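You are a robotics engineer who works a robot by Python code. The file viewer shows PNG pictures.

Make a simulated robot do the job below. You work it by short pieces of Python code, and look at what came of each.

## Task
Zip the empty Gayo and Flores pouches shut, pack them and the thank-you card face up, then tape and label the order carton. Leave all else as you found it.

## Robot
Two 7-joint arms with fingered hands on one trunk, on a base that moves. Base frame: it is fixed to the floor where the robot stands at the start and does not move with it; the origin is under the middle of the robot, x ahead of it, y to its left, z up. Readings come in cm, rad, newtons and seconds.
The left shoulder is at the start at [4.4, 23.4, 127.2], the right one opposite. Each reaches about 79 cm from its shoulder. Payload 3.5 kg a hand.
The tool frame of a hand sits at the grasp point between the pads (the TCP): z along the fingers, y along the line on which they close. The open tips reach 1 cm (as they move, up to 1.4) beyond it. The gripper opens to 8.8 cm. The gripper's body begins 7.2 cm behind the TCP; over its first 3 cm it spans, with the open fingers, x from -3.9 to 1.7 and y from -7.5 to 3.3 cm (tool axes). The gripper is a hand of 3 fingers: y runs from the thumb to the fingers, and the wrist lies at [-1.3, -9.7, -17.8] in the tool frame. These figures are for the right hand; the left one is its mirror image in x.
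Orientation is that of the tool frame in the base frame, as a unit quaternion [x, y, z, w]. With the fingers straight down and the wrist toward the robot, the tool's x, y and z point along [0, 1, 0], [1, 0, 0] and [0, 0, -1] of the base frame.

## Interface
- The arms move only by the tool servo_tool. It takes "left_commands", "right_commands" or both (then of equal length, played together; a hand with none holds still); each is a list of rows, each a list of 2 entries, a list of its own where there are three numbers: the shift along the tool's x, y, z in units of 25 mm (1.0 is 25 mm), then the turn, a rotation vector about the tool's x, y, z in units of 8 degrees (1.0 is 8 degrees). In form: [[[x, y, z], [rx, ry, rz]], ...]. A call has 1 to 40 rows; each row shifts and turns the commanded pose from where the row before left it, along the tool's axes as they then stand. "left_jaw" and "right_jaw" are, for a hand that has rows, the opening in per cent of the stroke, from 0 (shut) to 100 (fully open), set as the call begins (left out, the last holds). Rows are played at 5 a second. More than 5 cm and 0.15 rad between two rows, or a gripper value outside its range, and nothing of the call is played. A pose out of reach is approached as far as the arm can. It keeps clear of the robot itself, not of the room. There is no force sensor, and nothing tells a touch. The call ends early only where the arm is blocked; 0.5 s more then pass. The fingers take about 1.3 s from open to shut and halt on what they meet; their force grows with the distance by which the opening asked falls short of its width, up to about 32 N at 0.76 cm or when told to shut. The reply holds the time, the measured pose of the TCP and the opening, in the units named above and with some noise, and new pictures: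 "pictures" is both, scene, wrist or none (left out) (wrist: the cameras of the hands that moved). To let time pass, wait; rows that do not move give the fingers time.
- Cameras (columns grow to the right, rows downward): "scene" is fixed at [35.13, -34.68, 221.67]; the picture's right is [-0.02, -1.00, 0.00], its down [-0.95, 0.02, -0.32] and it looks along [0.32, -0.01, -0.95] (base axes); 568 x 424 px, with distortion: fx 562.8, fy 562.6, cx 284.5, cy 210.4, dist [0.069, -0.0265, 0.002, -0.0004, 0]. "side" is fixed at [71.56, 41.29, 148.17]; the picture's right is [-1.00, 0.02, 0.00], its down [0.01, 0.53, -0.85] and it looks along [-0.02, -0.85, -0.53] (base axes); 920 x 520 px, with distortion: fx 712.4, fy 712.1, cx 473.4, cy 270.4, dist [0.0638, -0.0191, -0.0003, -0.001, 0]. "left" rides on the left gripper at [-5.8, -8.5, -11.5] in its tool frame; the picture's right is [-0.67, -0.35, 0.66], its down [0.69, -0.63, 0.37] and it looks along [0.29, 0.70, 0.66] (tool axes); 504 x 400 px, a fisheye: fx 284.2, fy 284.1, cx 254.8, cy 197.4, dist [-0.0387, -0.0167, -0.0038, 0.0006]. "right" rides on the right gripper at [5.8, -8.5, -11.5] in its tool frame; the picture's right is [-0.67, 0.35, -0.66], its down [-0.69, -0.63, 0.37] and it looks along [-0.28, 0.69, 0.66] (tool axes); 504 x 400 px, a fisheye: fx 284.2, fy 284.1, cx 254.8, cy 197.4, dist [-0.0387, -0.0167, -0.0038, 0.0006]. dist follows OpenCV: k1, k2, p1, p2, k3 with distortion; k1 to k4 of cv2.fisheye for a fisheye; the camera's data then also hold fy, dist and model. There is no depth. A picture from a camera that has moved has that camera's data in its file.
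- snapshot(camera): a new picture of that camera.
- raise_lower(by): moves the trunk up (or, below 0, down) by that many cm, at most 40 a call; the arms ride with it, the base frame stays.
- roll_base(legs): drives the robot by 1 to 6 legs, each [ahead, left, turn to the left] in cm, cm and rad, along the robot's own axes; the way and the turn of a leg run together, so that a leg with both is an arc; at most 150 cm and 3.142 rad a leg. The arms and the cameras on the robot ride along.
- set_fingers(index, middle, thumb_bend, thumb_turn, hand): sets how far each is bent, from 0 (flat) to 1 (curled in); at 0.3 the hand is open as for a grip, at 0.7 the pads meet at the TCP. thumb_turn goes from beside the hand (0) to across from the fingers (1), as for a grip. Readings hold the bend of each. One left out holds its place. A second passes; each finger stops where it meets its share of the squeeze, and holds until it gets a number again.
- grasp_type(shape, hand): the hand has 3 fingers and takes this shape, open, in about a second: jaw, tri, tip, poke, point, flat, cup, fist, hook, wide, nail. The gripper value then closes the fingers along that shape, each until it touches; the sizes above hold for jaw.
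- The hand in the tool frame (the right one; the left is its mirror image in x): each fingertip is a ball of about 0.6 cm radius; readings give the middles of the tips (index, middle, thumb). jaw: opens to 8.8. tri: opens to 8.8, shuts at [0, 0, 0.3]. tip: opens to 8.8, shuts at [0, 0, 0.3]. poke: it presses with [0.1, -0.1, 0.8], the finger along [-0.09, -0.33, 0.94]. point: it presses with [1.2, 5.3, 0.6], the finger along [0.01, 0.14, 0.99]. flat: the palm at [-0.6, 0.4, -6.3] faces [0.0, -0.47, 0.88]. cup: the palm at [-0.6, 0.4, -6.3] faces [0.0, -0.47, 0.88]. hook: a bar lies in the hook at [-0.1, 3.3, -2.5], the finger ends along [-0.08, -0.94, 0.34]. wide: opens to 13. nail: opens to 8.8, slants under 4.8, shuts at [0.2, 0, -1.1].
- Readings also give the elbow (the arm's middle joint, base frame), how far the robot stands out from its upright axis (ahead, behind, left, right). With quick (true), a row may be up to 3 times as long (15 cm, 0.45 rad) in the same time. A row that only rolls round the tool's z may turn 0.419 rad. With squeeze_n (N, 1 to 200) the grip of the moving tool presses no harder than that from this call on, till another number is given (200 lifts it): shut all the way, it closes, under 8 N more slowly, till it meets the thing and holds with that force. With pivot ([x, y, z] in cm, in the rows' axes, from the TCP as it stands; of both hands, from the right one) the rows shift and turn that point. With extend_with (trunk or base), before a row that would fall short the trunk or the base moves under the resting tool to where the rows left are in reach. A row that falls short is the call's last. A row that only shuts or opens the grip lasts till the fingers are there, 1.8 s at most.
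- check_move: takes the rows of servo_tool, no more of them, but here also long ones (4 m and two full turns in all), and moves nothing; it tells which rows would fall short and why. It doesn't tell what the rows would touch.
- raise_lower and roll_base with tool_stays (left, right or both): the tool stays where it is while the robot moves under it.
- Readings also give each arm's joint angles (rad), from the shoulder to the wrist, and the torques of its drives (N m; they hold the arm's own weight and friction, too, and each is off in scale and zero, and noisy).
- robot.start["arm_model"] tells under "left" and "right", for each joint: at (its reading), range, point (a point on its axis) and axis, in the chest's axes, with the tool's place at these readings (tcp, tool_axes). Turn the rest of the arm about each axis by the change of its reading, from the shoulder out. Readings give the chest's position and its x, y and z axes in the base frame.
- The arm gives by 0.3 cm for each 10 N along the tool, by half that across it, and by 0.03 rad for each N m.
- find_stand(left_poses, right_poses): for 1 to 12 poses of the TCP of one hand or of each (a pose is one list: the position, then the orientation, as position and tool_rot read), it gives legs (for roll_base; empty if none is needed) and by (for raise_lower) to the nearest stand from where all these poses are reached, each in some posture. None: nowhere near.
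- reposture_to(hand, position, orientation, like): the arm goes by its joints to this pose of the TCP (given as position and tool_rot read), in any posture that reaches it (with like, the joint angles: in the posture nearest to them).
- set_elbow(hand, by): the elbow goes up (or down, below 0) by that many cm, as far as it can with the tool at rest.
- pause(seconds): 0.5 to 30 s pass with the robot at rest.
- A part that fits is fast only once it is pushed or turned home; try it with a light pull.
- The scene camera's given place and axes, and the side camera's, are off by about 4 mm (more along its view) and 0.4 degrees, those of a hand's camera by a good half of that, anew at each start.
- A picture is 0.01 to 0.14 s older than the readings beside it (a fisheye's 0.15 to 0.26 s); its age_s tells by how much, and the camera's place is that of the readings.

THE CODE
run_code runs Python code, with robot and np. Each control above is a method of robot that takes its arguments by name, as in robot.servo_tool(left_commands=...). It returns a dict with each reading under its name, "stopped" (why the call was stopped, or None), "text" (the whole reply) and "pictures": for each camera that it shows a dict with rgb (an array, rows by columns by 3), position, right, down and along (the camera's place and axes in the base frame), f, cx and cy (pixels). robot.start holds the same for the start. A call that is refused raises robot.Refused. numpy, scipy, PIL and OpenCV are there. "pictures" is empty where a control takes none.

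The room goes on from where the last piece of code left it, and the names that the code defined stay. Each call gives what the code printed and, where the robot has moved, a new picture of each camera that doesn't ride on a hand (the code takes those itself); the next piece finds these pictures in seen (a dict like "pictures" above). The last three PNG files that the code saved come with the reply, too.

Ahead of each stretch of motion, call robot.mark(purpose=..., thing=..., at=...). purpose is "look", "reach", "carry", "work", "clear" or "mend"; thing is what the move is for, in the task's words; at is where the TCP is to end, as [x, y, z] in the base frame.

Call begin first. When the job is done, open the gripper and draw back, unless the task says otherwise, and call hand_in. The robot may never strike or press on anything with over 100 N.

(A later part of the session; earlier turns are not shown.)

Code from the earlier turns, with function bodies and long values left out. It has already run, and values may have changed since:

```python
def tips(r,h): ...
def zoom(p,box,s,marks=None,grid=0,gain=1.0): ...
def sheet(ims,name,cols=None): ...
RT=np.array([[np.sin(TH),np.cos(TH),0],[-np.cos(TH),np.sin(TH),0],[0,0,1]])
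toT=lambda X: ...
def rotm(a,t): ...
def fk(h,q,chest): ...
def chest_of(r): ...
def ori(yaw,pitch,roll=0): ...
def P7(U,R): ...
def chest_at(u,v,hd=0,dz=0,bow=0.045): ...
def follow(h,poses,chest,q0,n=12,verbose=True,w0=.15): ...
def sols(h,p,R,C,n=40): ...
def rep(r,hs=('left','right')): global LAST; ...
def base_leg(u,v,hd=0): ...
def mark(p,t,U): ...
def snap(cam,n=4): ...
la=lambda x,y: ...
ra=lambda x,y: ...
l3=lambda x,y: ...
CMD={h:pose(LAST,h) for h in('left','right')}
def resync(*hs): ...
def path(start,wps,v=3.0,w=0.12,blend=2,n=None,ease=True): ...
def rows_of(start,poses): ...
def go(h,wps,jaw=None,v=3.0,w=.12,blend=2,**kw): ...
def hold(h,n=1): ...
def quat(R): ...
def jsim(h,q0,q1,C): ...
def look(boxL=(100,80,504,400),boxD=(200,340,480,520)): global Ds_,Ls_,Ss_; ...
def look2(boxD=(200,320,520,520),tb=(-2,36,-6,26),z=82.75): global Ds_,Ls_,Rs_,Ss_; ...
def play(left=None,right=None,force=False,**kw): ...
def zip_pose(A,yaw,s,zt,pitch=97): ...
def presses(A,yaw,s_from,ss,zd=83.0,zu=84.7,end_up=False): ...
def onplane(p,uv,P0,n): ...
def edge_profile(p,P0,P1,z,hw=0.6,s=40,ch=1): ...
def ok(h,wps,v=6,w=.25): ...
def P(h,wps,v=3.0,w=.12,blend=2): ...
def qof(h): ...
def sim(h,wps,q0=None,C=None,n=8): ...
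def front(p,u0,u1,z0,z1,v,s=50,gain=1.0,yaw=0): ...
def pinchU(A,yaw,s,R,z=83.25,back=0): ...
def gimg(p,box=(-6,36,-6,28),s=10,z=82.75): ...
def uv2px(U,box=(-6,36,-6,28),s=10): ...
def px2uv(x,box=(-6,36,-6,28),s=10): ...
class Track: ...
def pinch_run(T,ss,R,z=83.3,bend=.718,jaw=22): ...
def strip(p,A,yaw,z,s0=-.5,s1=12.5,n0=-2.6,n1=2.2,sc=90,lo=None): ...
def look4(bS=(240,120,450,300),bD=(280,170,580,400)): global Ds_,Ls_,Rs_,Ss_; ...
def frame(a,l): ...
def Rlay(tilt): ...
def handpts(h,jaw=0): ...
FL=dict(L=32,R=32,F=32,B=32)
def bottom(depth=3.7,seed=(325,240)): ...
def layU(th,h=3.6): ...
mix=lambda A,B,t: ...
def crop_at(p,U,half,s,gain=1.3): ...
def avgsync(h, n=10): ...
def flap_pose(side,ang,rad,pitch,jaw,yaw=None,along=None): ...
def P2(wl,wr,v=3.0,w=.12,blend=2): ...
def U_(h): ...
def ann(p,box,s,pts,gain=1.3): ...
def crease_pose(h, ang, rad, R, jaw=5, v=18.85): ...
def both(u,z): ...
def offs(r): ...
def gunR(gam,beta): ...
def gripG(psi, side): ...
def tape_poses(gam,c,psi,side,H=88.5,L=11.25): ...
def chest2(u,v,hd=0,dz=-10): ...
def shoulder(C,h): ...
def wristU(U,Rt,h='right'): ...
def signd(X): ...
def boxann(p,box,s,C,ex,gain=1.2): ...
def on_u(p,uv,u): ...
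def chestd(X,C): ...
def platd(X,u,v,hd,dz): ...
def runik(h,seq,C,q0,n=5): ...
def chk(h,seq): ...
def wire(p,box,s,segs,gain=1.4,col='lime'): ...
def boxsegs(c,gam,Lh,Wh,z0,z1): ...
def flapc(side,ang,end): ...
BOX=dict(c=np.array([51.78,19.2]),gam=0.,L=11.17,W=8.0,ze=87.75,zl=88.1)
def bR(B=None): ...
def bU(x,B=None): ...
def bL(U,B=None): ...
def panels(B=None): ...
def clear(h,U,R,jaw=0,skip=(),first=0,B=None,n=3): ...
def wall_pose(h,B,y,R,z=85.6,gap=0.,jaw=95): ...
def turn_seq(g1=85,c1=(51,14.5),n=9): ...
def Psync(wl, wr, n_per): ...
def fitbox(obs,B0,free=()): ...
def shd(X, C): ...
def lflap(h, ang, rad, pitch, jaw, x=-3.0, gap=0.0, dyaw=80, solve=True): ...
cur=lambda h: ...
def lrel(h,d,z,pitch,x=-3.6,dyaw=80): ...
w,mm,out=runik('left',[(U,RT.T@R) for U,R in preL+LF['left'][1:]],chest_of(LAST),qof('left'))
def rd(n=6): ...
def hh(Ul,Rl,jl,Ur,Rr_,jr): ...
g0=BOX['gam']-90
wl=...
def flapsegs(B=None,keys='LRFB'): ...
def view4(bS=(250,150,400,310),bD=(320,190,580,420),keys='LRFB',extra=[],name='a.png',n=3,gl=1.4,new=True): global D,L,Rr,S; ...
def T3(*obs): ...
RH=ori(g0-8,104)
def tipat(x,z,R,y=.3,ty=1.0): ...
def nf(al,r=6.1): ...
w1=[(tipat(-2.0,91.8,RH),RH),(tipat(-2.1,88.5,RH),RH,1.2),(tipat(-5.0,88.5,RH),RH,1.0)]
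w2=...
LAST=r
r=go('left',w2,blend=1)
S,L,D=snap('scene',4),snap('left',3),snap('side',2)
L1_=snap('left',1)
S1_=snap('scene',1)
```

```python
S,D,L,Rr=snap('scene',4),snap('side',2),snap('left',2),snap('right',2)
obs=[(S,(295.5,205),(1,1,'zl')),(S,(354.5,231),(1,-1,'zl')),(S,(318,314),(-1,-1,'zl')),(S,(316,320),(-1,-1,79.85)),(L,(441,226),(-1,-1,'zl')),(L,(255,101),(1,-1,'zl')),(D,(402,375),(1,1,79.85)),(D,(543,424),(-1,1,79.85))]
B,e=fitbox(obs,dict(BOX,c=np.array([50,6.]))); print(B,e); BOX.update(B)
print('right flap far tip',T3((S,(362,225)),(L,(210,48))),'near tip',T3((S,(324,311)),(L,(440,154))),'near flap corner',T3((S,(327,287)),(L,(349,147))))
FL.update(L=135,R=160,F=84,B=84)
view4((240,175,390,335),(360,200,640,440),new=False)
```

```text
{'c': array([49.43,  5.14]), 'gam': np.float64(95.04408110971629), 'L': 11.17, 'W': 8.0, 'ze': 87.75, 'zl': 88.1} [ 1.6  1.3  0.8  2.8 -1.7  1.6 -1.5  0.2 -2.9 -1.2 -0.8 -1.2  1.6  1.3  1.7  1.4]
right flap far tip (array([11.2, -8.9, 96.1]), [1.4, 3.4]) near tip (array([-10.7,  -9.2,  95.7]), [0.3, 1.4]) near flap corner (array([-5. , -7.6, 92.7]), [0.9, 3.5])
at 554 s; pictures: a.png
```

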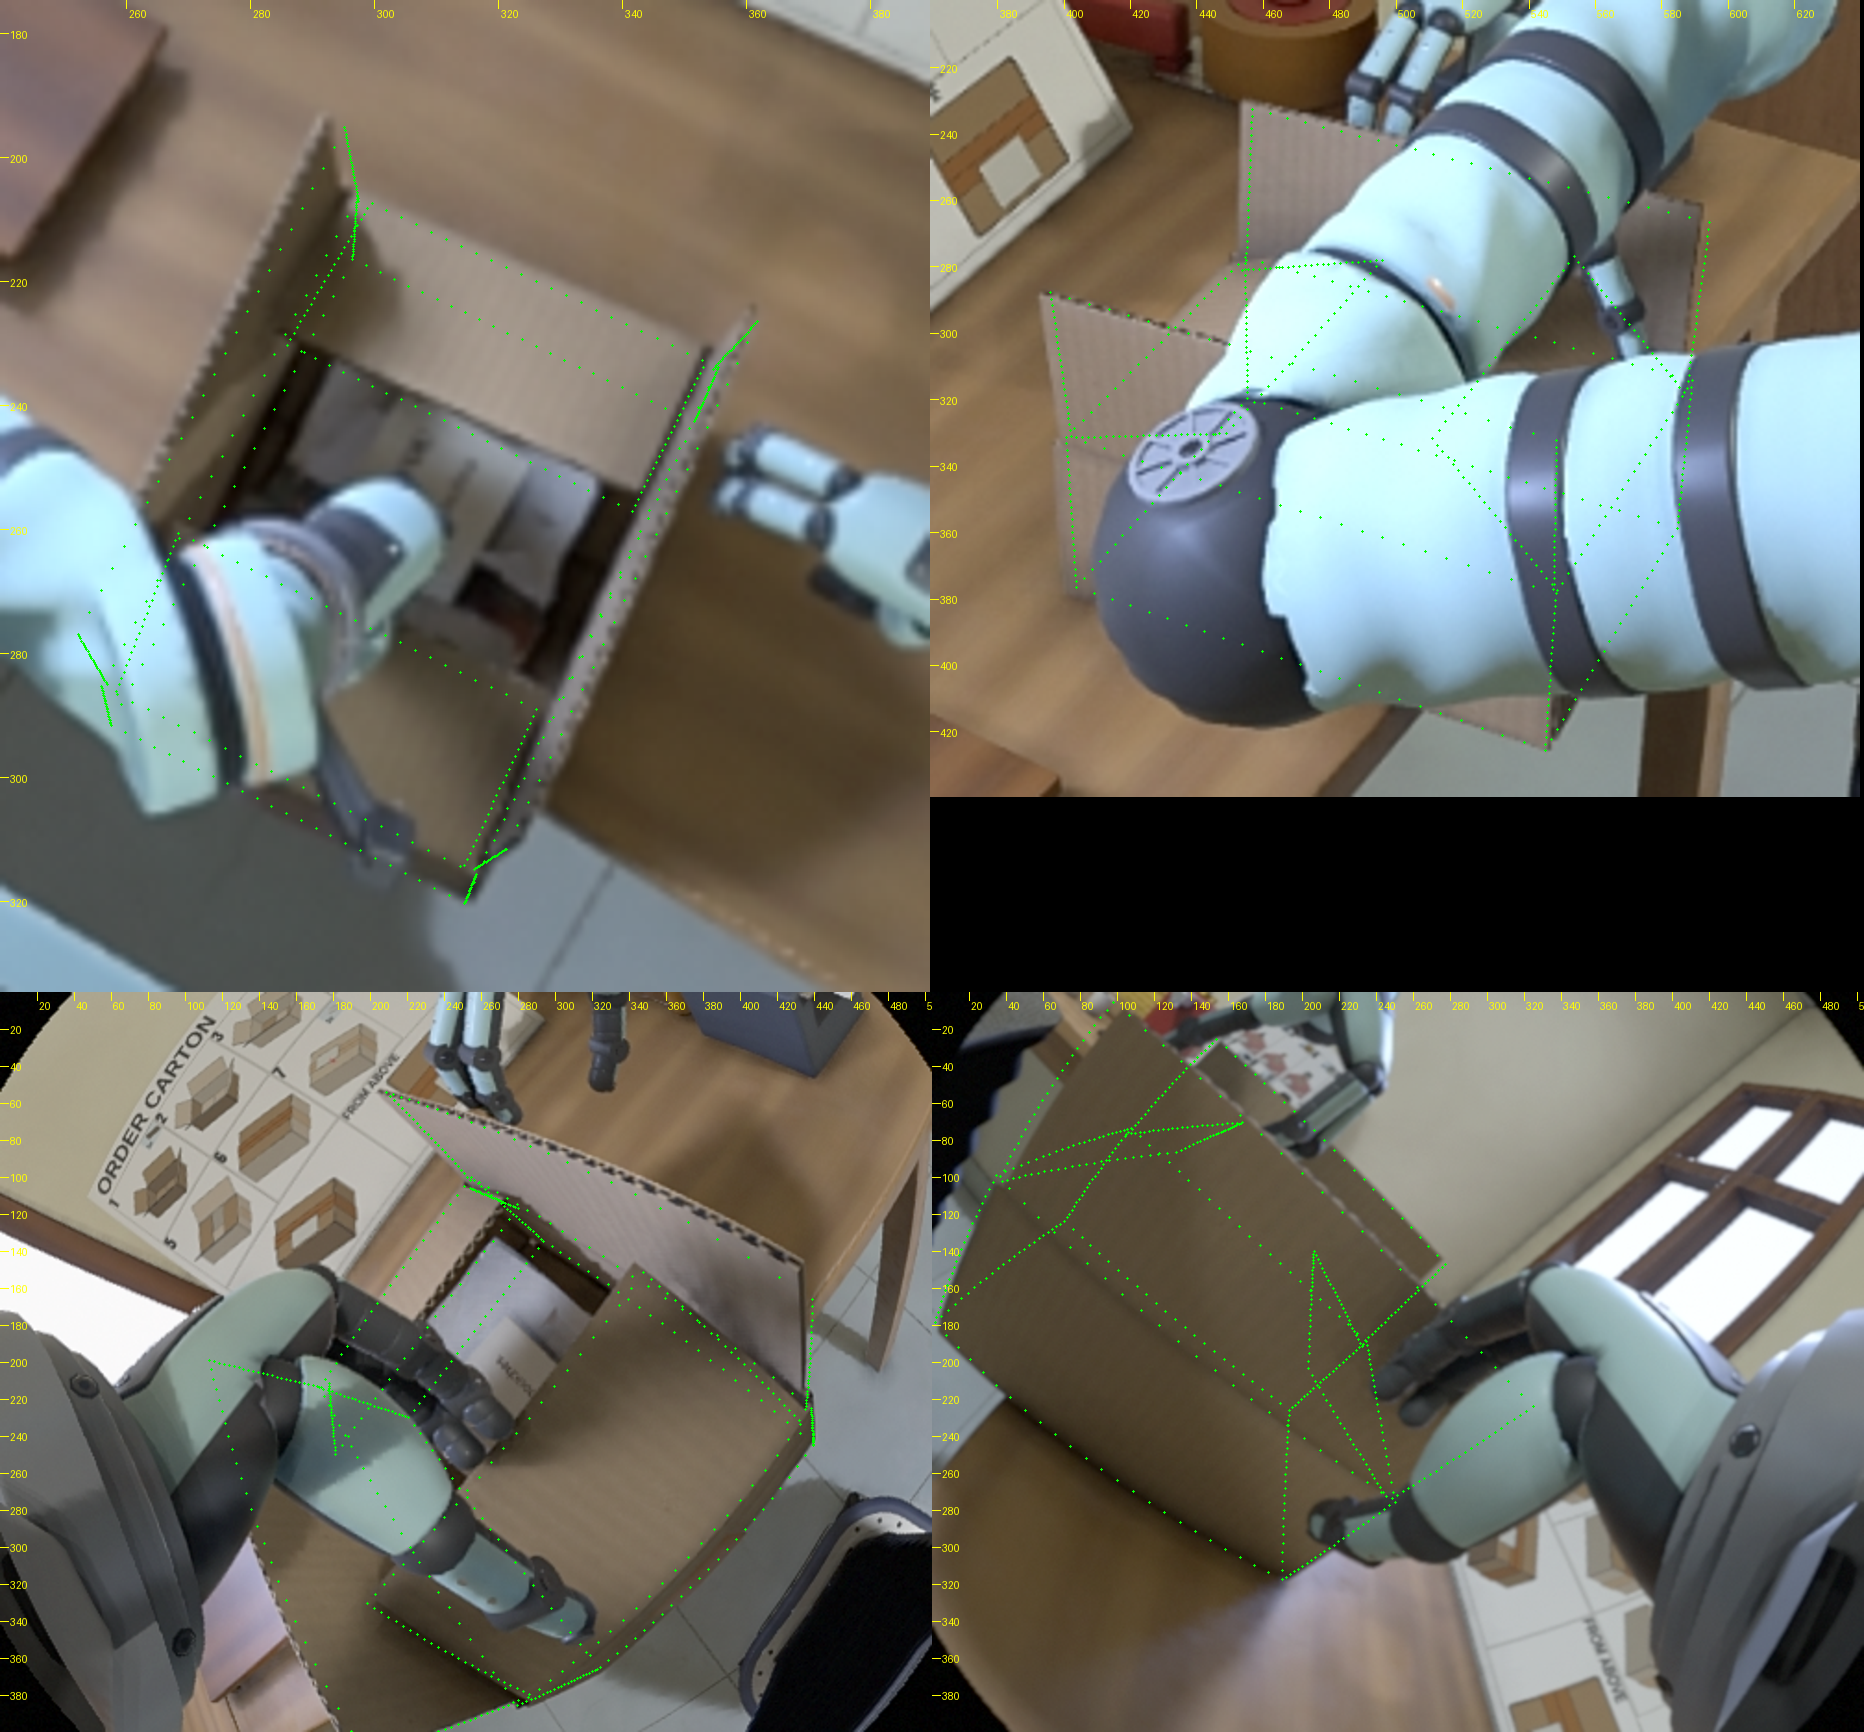

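```python
BOX['c']=np.array([49.35,5.4]); BOX['gam']=94.8; g0=BOX['gam']-90
OR=np.array([-.1,-.15,-.05])
RG=ori(g0+90,82)
gp=lambda z,dy=0:bU([4.6,-7.85-(z-88.1)*.14+dy,z])-OR
wr=[(toT(CMD['right'][0])+[.3,0,3.5],ori(88,66)),(gp(98.6,-1.6),ori(92,77)),(gp(97.6),RG),(gp(94.2),RG,1.2)]
print(ok('right',wr))
FL.update(F=82); print([clear('right',U,R,45,n=1) for U,R in wr])
RH=ori(g0-8,102)
wl=[(tipat(-3.9,93.2,RH,y=-.5),RH),(tipat(-4.0,91.0,RH,y=-1.5),RH,1.0),(tipat(-5.5,90.8,RH,y=-1.8),RH,1.0)]
print(ok('left',wl),hh(*wl[-1],30,*wr[-1],45))
w,mm,out=runik('right',[(U,RT.T@R) for U,R in wr+[(wr[-1][0]+[1.5,9,0],ori(90,82))]],chest_of(LAST),qof('right')); print(w,mm,[o[0].round(2) for o in out])
```

```text
(True, [1, 2, 3, 4], 'every row is in reach')
Traceback (most recent call last):
  File "code198", line 8, in <module>
    FL.update(F=82); print([clear('right',U,R,45,n=1) for U,R in wr])
                                                          ^^^
ValueError: too many values to unpack (expected 2)
at 556 s; pictures: scene, side
```

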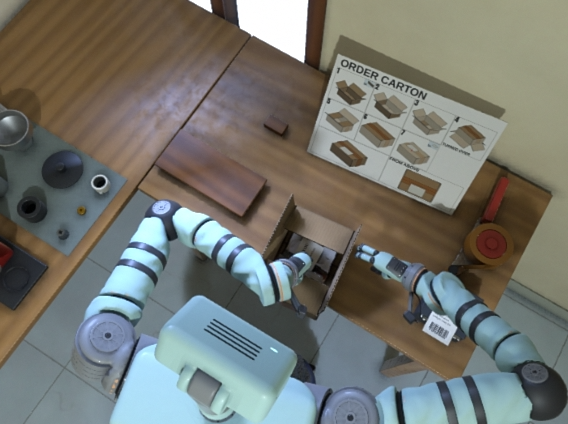

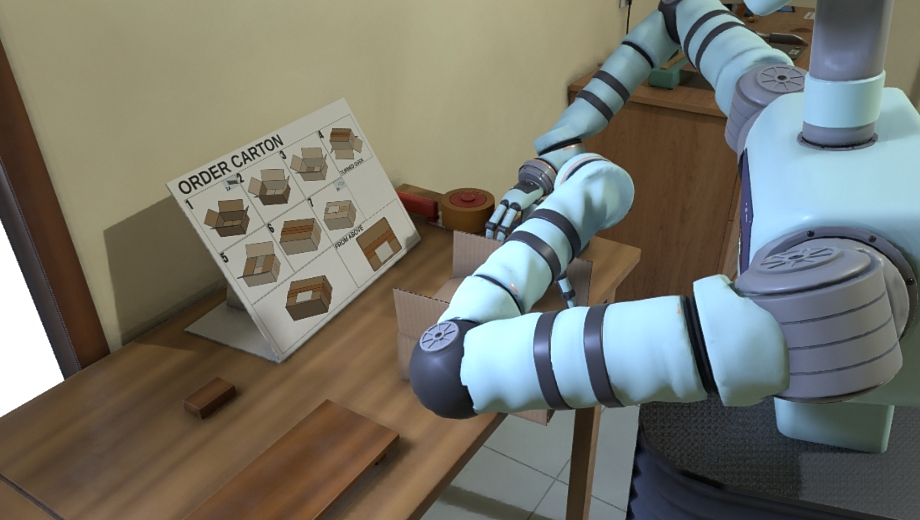

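```python
print([clear('right',x[0],x[1],45,n=1) for x in wr])
mark('mend','order carton',wr[-1][0])
r=go('right',wr[:3],v=1.8,w=.12)
S,D,L,Rr=snap('scene',1),snap('side',1),snap('left',1),snap('right',1)
view4((240,175,390,335),(360,200,640,440),new=False)
```

```text
[{'fF': (1.79, 0)}, {'fF': (2.34, 1)}, {'fF': (2.11, 0)}, {'fF': (1.66, 0)}]
t 557.6 stopped: None
  right tcp [57.86 10.76 97.6 ] z [-0.13 -0.02 -0.99] y [-0.99 -0.08  0.13] w 4.05 bend [0.51, 0.52, 0.51, 1.0] 
     q [ 2.35  1.22 -2.58  2.06 -2.81 -0.48 -1.69] elb [ 86.   0. 134.]
   off right [-0.35 -0.14 -0.05] [-0.28 -0.29  0.04]
at 558 s; pictures: scene, side, a.png
```

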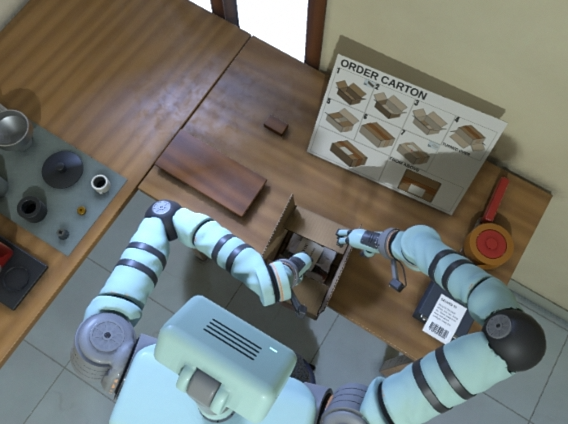

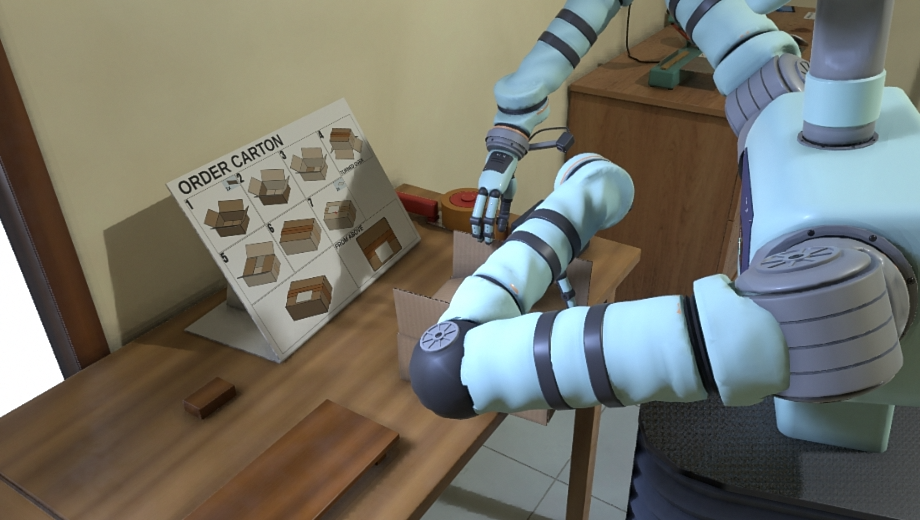

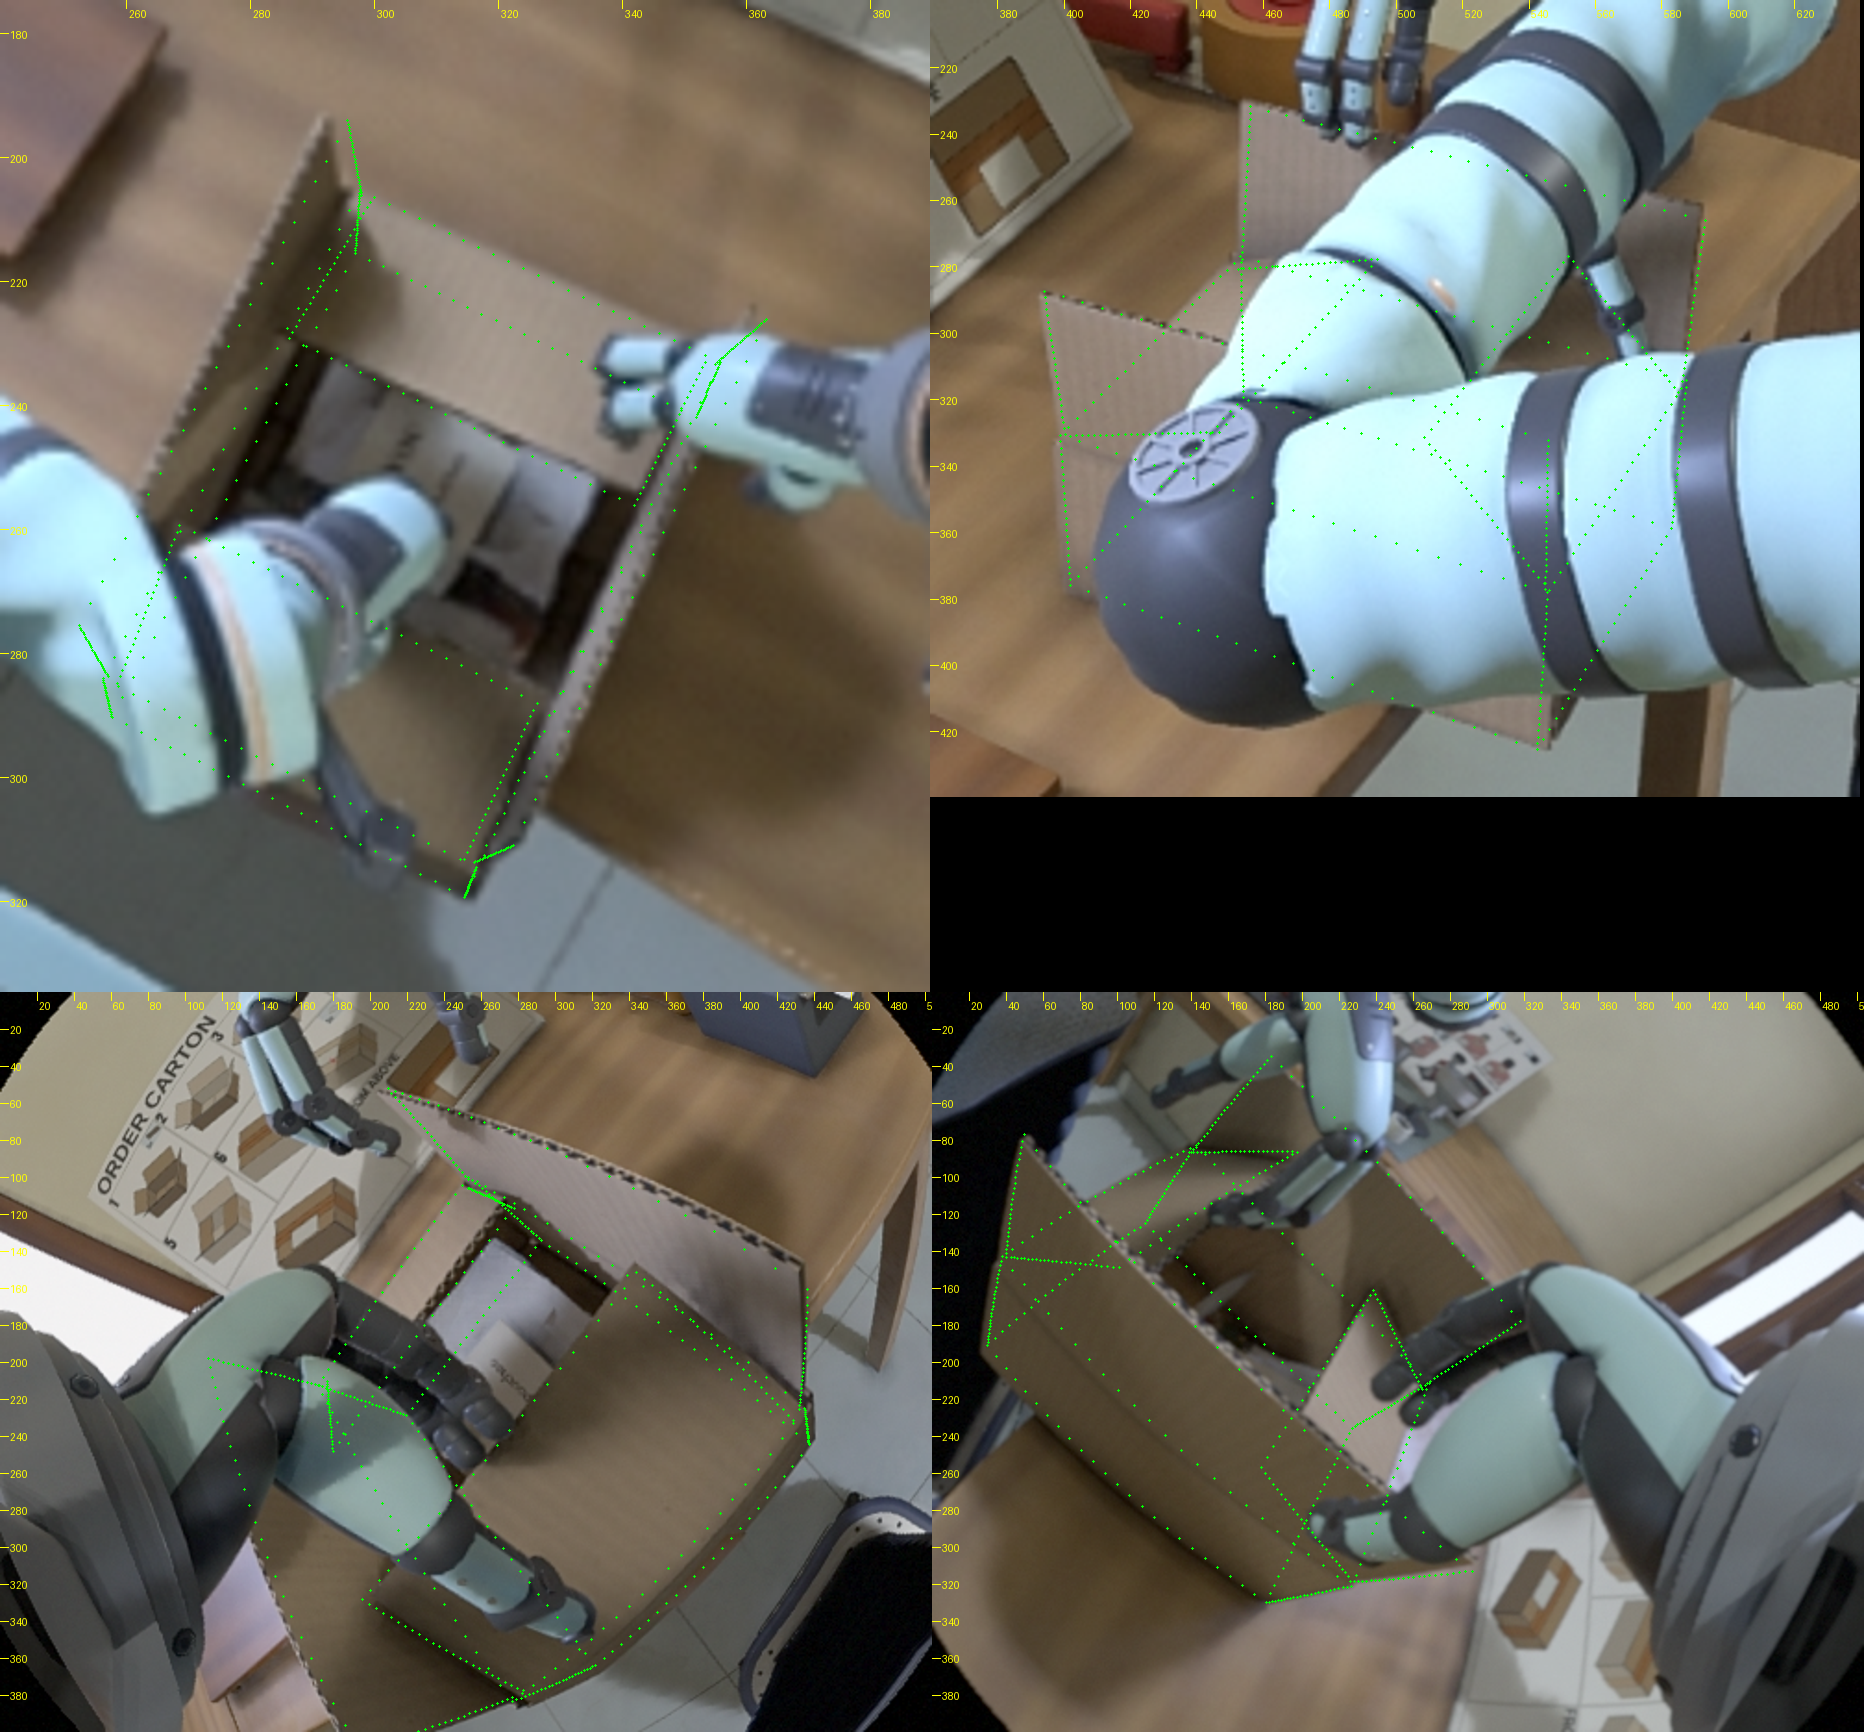

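```python
RH=ori(g0-8,102)
wl=[(tipat(-3.9,93.3,RH,y=-.3),RH),(tipat(-3.9,91.0,RH,y=-1.2),RH,1.0),(tipat(-5.2,90.7,RH,y=-1.5),RH,1.0)]
print(hh(wl[-1][0],RH,30,wr[-1][0],RG,45))
a,b=P2(wl,[(wr[-1][0]+[.25,0,0],RG)],1.0,.12,1)
r=play(left=a,right=b)
r=play(right=hold('right',1),rj=0,squeeze_n=30)
print(bL(toT(tips(r,'right'))),bL(toT(tips(r,'left'))))
look4((240,175,390,335),(360,180,640,440))
```

```text
(4.6, 5, 4)
t 559.1 stopped: None
  left tcp [51.55 -0.56 91.36] z [-0.   -0.21 -0.98] y [ 0.05  0.98 -0.21] w 5.16 bend [0.67, 0.67, 0.19, 0.97] 
     q [ 1.28  0.27 -1.14  2.05  1.63 -2.31  2.3 ] elb [ 22.  -8. 104.]
  right tcp [57.62 10.81 94.16] z [-0.13 -0.01 -0.99] y [-0.99 -0.08  0.14] w 4.05 bend [0.51, 0.52, 0.51, 1.0] 
     q [ 2.24  1.19 -2.55  2.05 -2.71 -0.42 -1.86] elb [ 85.   2. 132.]
   off left [ 0.32  0.12 -0.14] [-0.19 -0.39  0.19]
   off right [-0.37 -0.06 -0.09] [-0.17 -0.25  0.03]
t 561.0 stopped: None
  right tcp [57.6  10.84 94.13] z [-0.13 -0.01 -0.99] y [-0.99 -0.08  0.14] w 0.02 bend [0.7, 0.71, 0.68, 1.0] 
     q [ 2.24  1.19 -2.55  2.05 -2.71 -0.42 -1.86] elb [ 85.   2. 132.]
   off right [-0.39 -0.02 -0.12] [-0.17 -0.25  0.03]
[[ 4.16 -8.42 93.87]
 [ 5.64 -8.28 94.07]
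 [ 4.73 -9.39 93.8 ]] [[ -5.3   -2.34  90.89]
 [ -5.19  -0.87  90.78]
 [-11.57  -0.9   92.66]]
at 562 s; pictures: scene, side, a.png
```

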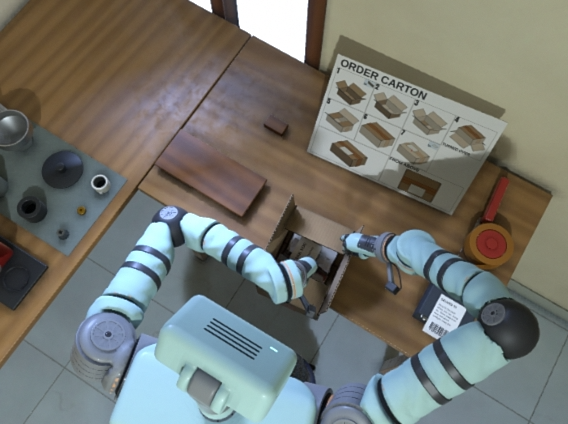

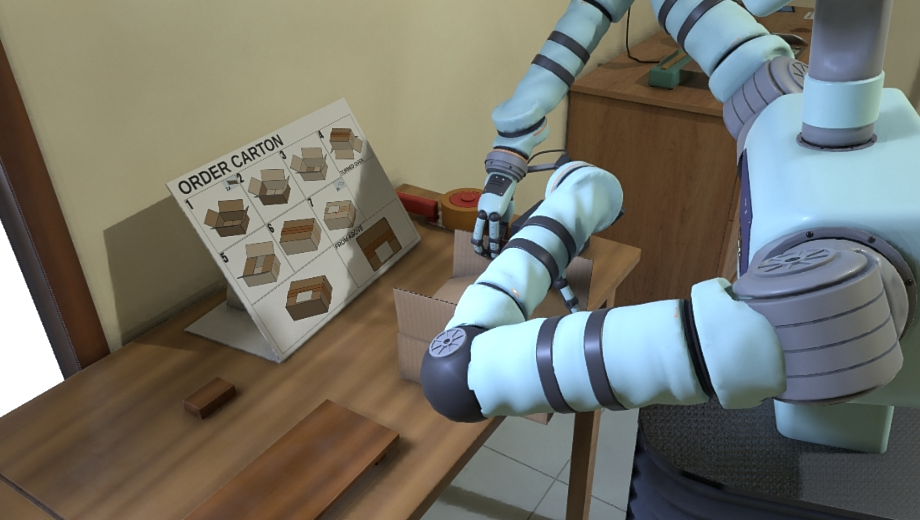

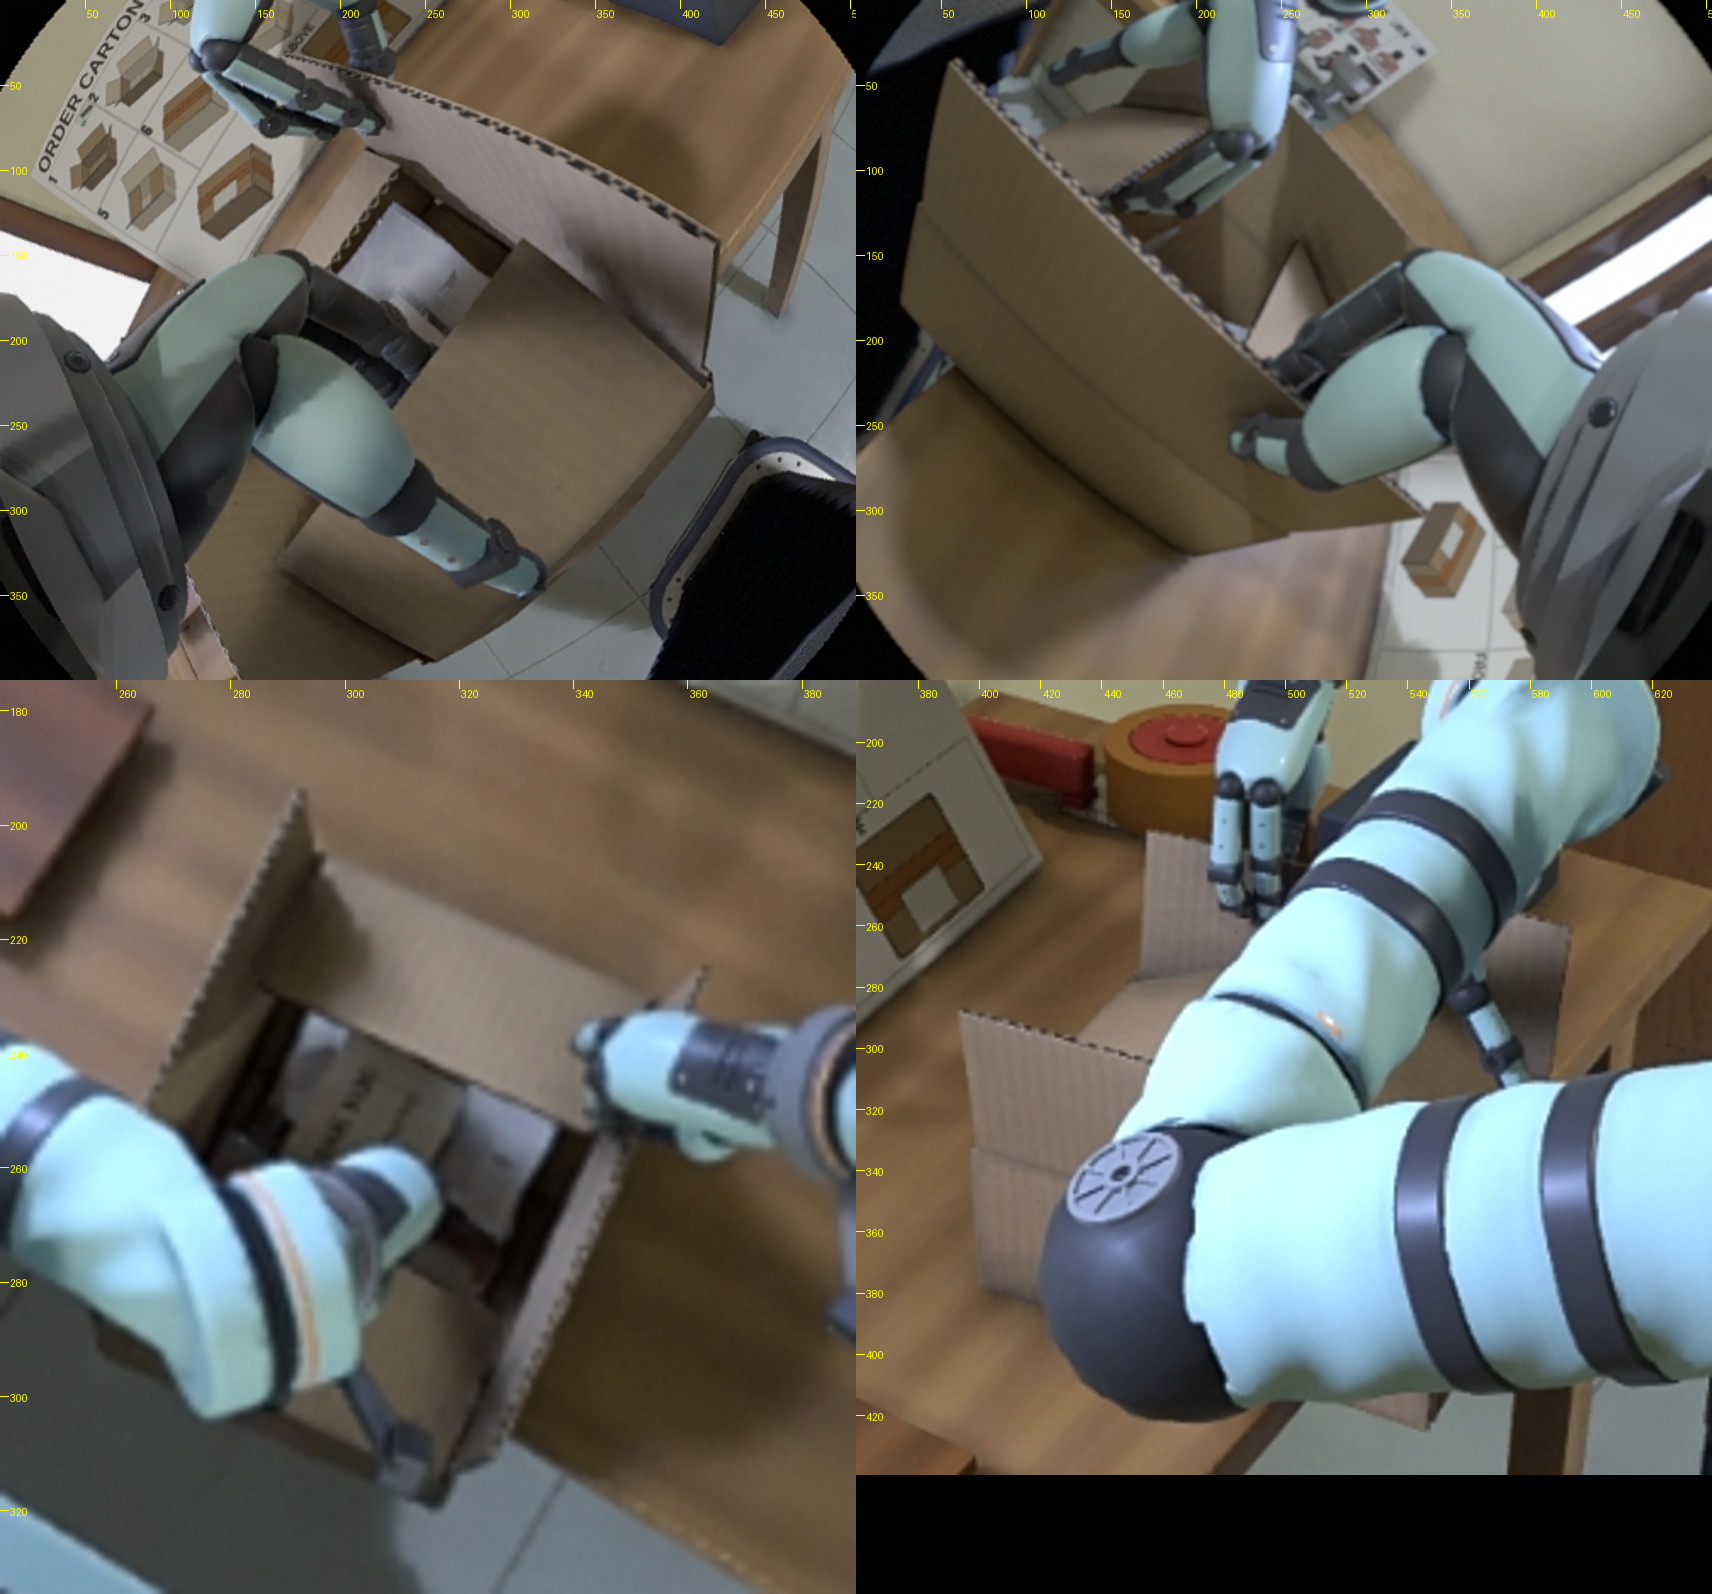

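```python
B0=dict(BOX); Bn=dict(BOX,c=np.array([50.3,14.5]),gam=91.)
pr=bL(toT(CMD['right'][0]),B0); Rr0=CMD['right'][1]
wl=[];wr=[]
for t,al in((.1,45),(.35,62),(.6,80),(.82,98),(1,114)):
    BOX.update(c=B0['c']*(1-t)+Bn['c']*t,gam=B0['gam']*(1-t)+Bn['gam']*t)
    Rh=ori(BOX['gam']-98,102-6*t)
    wl.append((tipat(*nf(al,5.9),Rh,y=-1.5),Rh)); wr.append((bU(pr),rotm([0,0,1],np.radians(BOX['gam']-B0['gam']))@Rr0))
print([x[0].round(1) for x in wl])
a,b=Psync(wl,wr,[2,2.6,2.6,2.4,2.4])
mark('mend','order carton',wr[-1][0])
r=play(left=a,right=b)
FL.update(L=70,F=82); g0=BOX['gam']-90
view4((245,150,405,320),(330,180,620,440),n=1)
```

```text
[array([51.4, -0.8, 92.1]), array([51.6,  0.1, 93.4]), array([51.7,  0.7, 94.2]), array([51.8,  0.8, 94.4]), array([51.9,  0.8, 94.2])]
t 564.8 stopped: None
  left tcp [52.27  1.06 94.01] z [-0.01 -0.11 -0.99] y [ 0.12  0.99 -0.11] w 5.92 bend [0.6, 0.66, 0.19, 0.98] 
     q [ 1.32  0.27 -1.11  2.06  1.57 -2.29  2.22] elb [ 23.  -7. 105.]
  right tcp [58.94 19.41 94.18] z [-0.14 -0.01 -0.99] y [-0.99 -0.02  0.14] w 0.0 bend [0.71, 0.7, 0.68, 1.0] 
     q [ 2.14  1.11 -2.52  1.7  -2.65 -0.68 -1.72] elb [ 84.   4. 130.]
   off left [ 0.37  0.28 -0.16] [-0.21  0.    0.15]
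   off right [-0.34  0.03 -0.07] [-0.62  0.04  0.52]
at 566 s; pictures: scene, side, a.png
```

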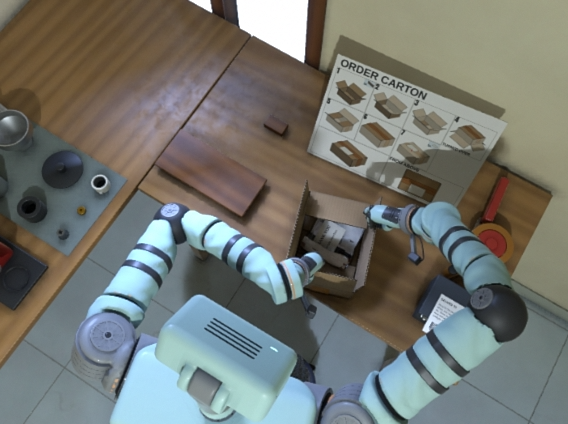

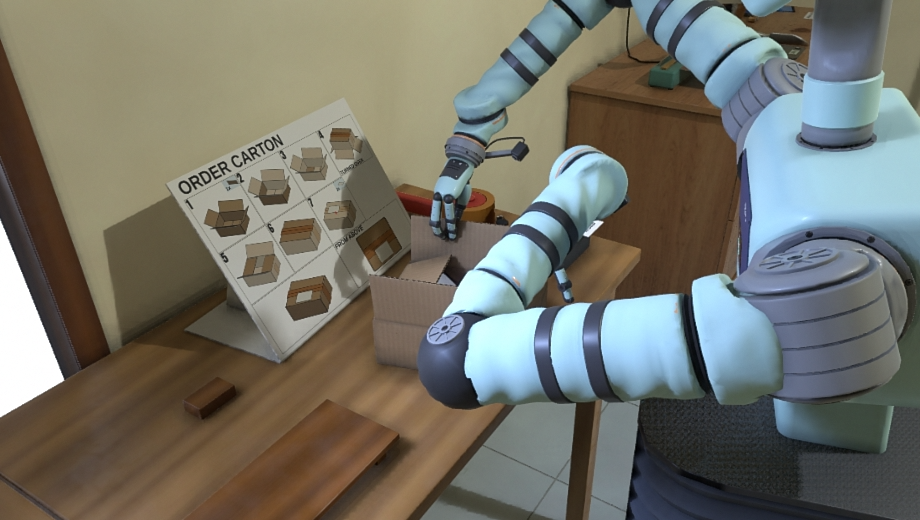

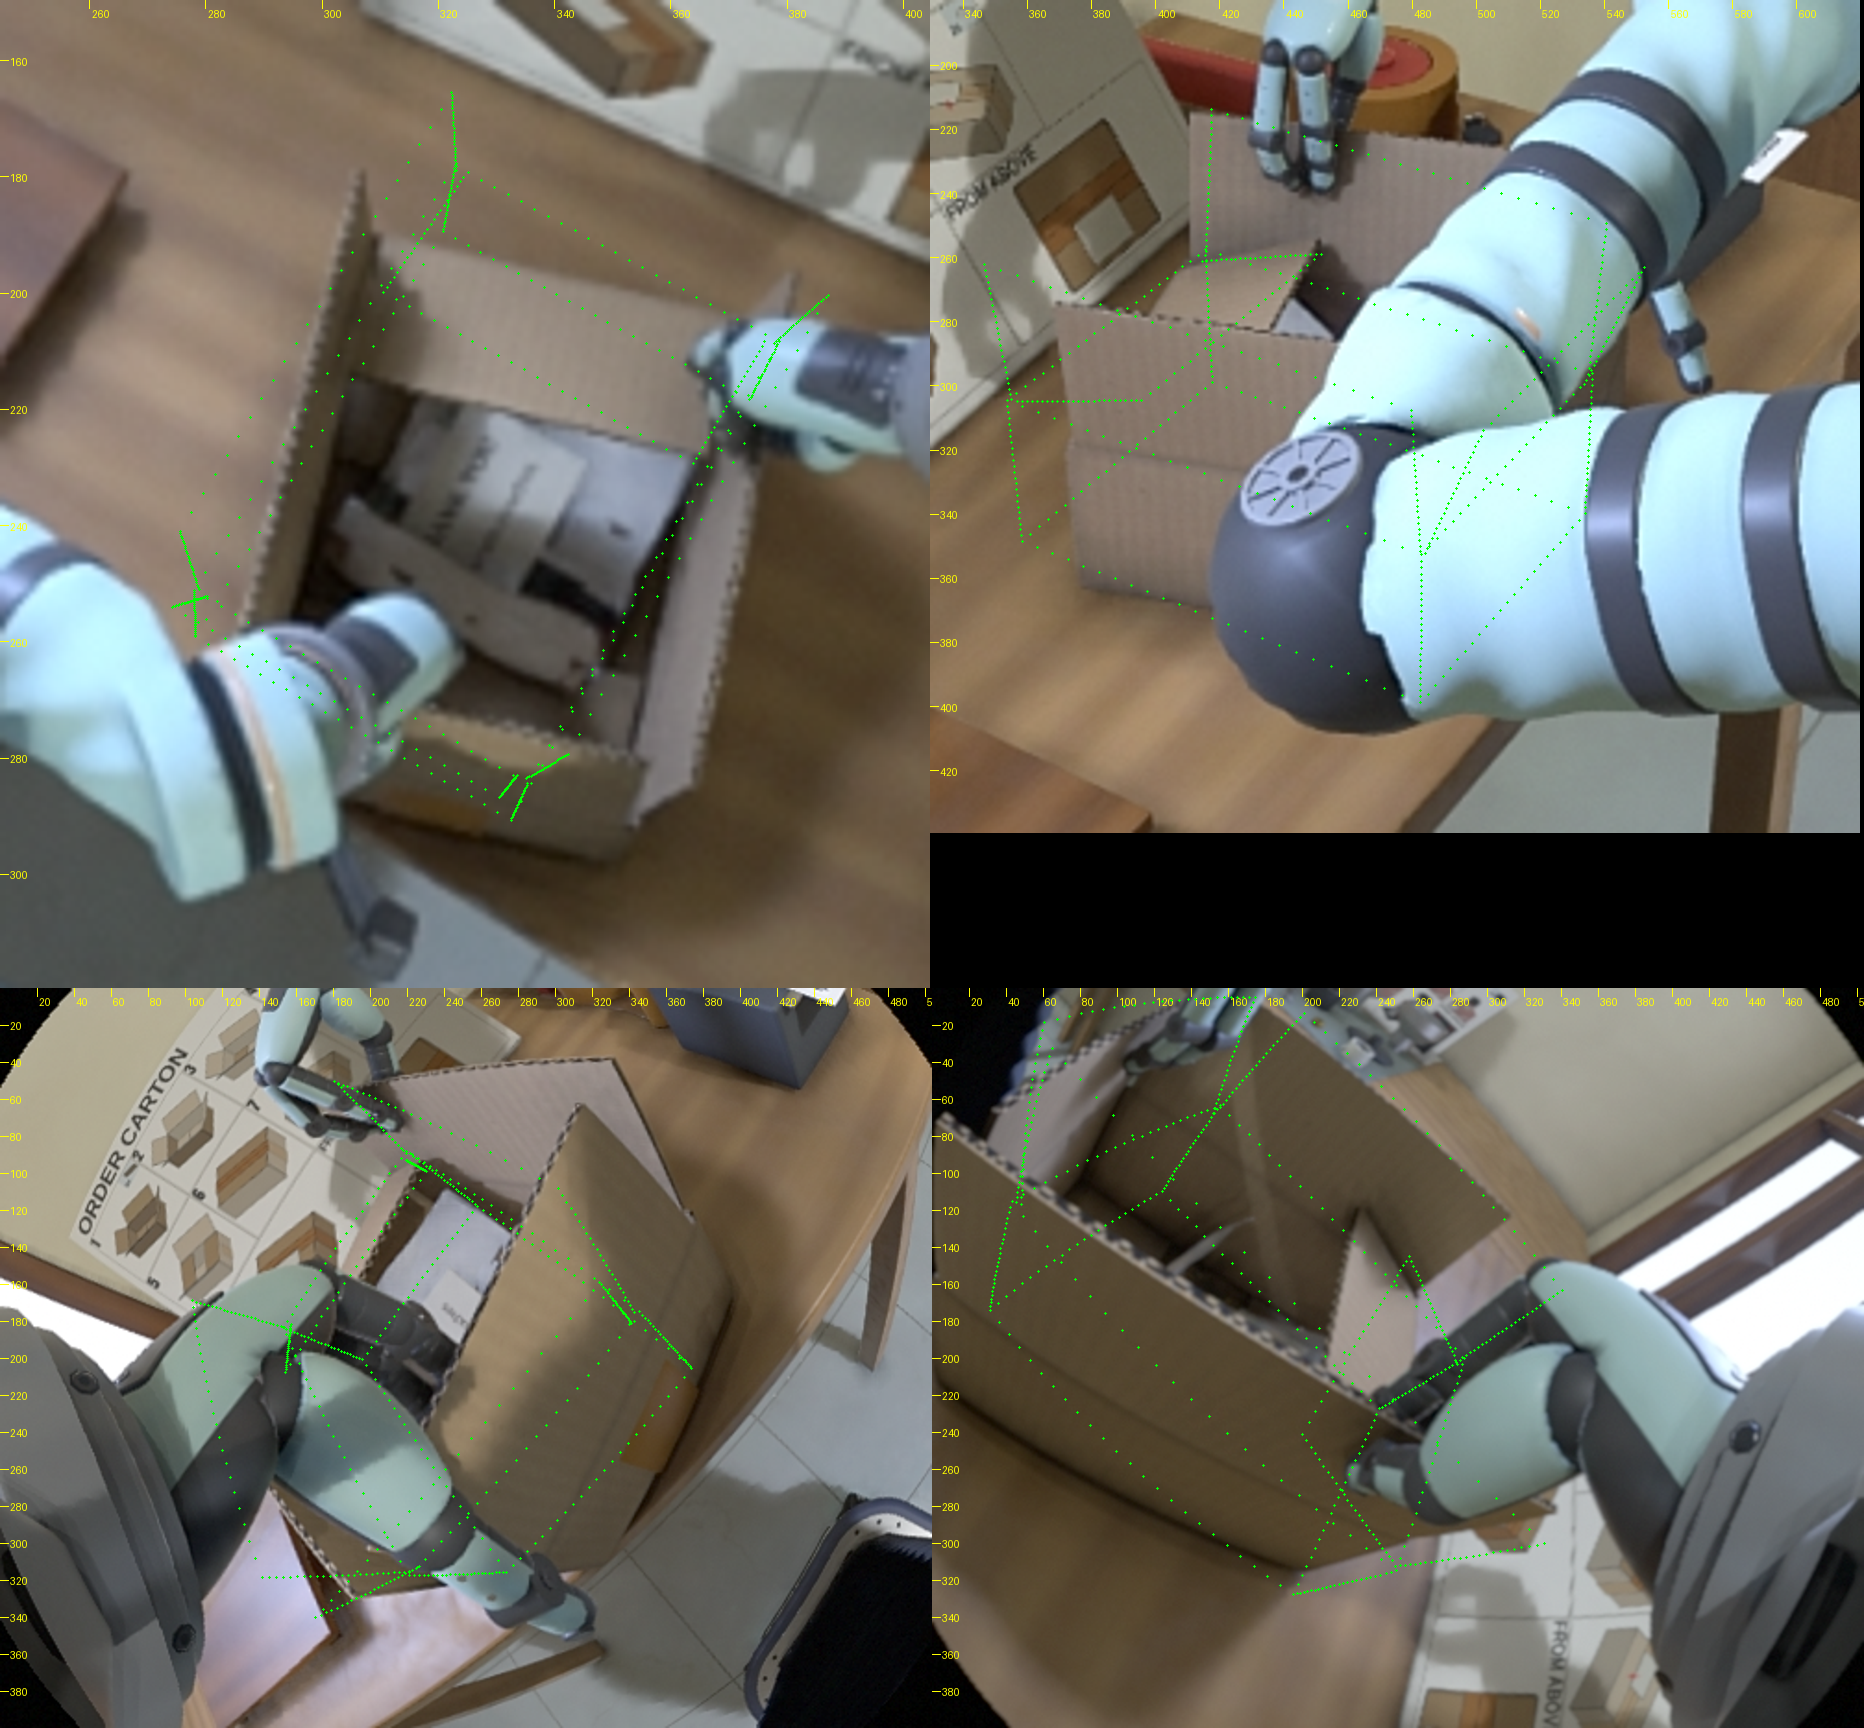

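```python
r=robot.pause(seconds=.5); LAST=r; rep(r,('left','right')); print(r['left_joint torques'],r['right_joint torques'],offs(r))
S,D,L,Rr=snap('scene',3),snap('side',1),snap('left',1),snap('right',1)
obs=[(S,(309.5,190),(1,1,'zl')),(S,(354.5,292),(-1,-1,'zl')),(S,(352.5,298),(-1,-1,79.85)),(D,(376,363),(1,1,79.85)),(D,(373,319),(1,1,'zl')),(L,(374,122),(-1,-1,'zl')),(L,(396,166),(-1,-1,79.85))]
B,e=fitbox(obs,dict(BOX,gam=108)); print(B,e); BOX.update(B)
print('near flap corner',T3((S,(356,281)),(L,(312,63))))
print(bL(toT(tips(r,'left'))),bL(toT(tips(r,'right'))))
sheet([zoom(S,(285,195,385,300),9.5,None,10,2.2),zoom(Rr,(60,40,300,260),4,None,20,2.2)],'b.png',2)
```

```text
t 568.3 stopped: None
  left tcp [52.26  1.07 94.01] z [-0.01 -0.11 -0.99] y [ 0.12  0.99 -0.11] w 6.26 bend [0.58, 0.65, 0.19, 0.98] 
     q [ 1.32  0.27 -1.11  2.06  1.57 -2.29  2.22] elb [ 23.  -7. 105.]
  right tcp [58.91 19.36 94.18] z [-0.14 -0.01 -0.99] y [-0.99 -0.03  0.14] w 0.0 bend [0.71, 0.7, 0.68, 1.0] 
     q [ 2.14  1.1  -2.52  1.7  -2.65 -0.68 -1.72] elb [ 84.   4. 130.]
[10.68, -0.05, 5.48, 1.52, -0.02, -0.13, 0.03] [12.57, 1.17, 3.46, -2.93, 0.31, 0.24, 0.09] {'left': array([ 0.36,  0.29, -0.16]), 'right': array([-0.37, -0.02, -0.07])}
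{'c': array([52.11, 12.55]), 'gam': np.float64(107.84298211354393), 'L': 11.17, 'W': 8.0, 'ze': 87.75, 'zl': 88.1} [ 0.2  1.  -0.4 -0.6 -2.3 -0.7  2.4 -0.7  1.5 -1.3 -1.   0.9 -1.3 -1.2]
near flap corner (array([-10.4,  -7.2,  96.1]), [0.4, 1.4])
[[ -9.39   2.    93.66]
 [ -9.57   3.75  93.44]
 [-16.09   5.73  94.65]] [[ 3.93 -8.36 93.89]
 [ 5.41 -8.3  93.94]
 [ 4.18 -9.35 93.82]]
at 569 s; pictures: scene, side, b.png
```

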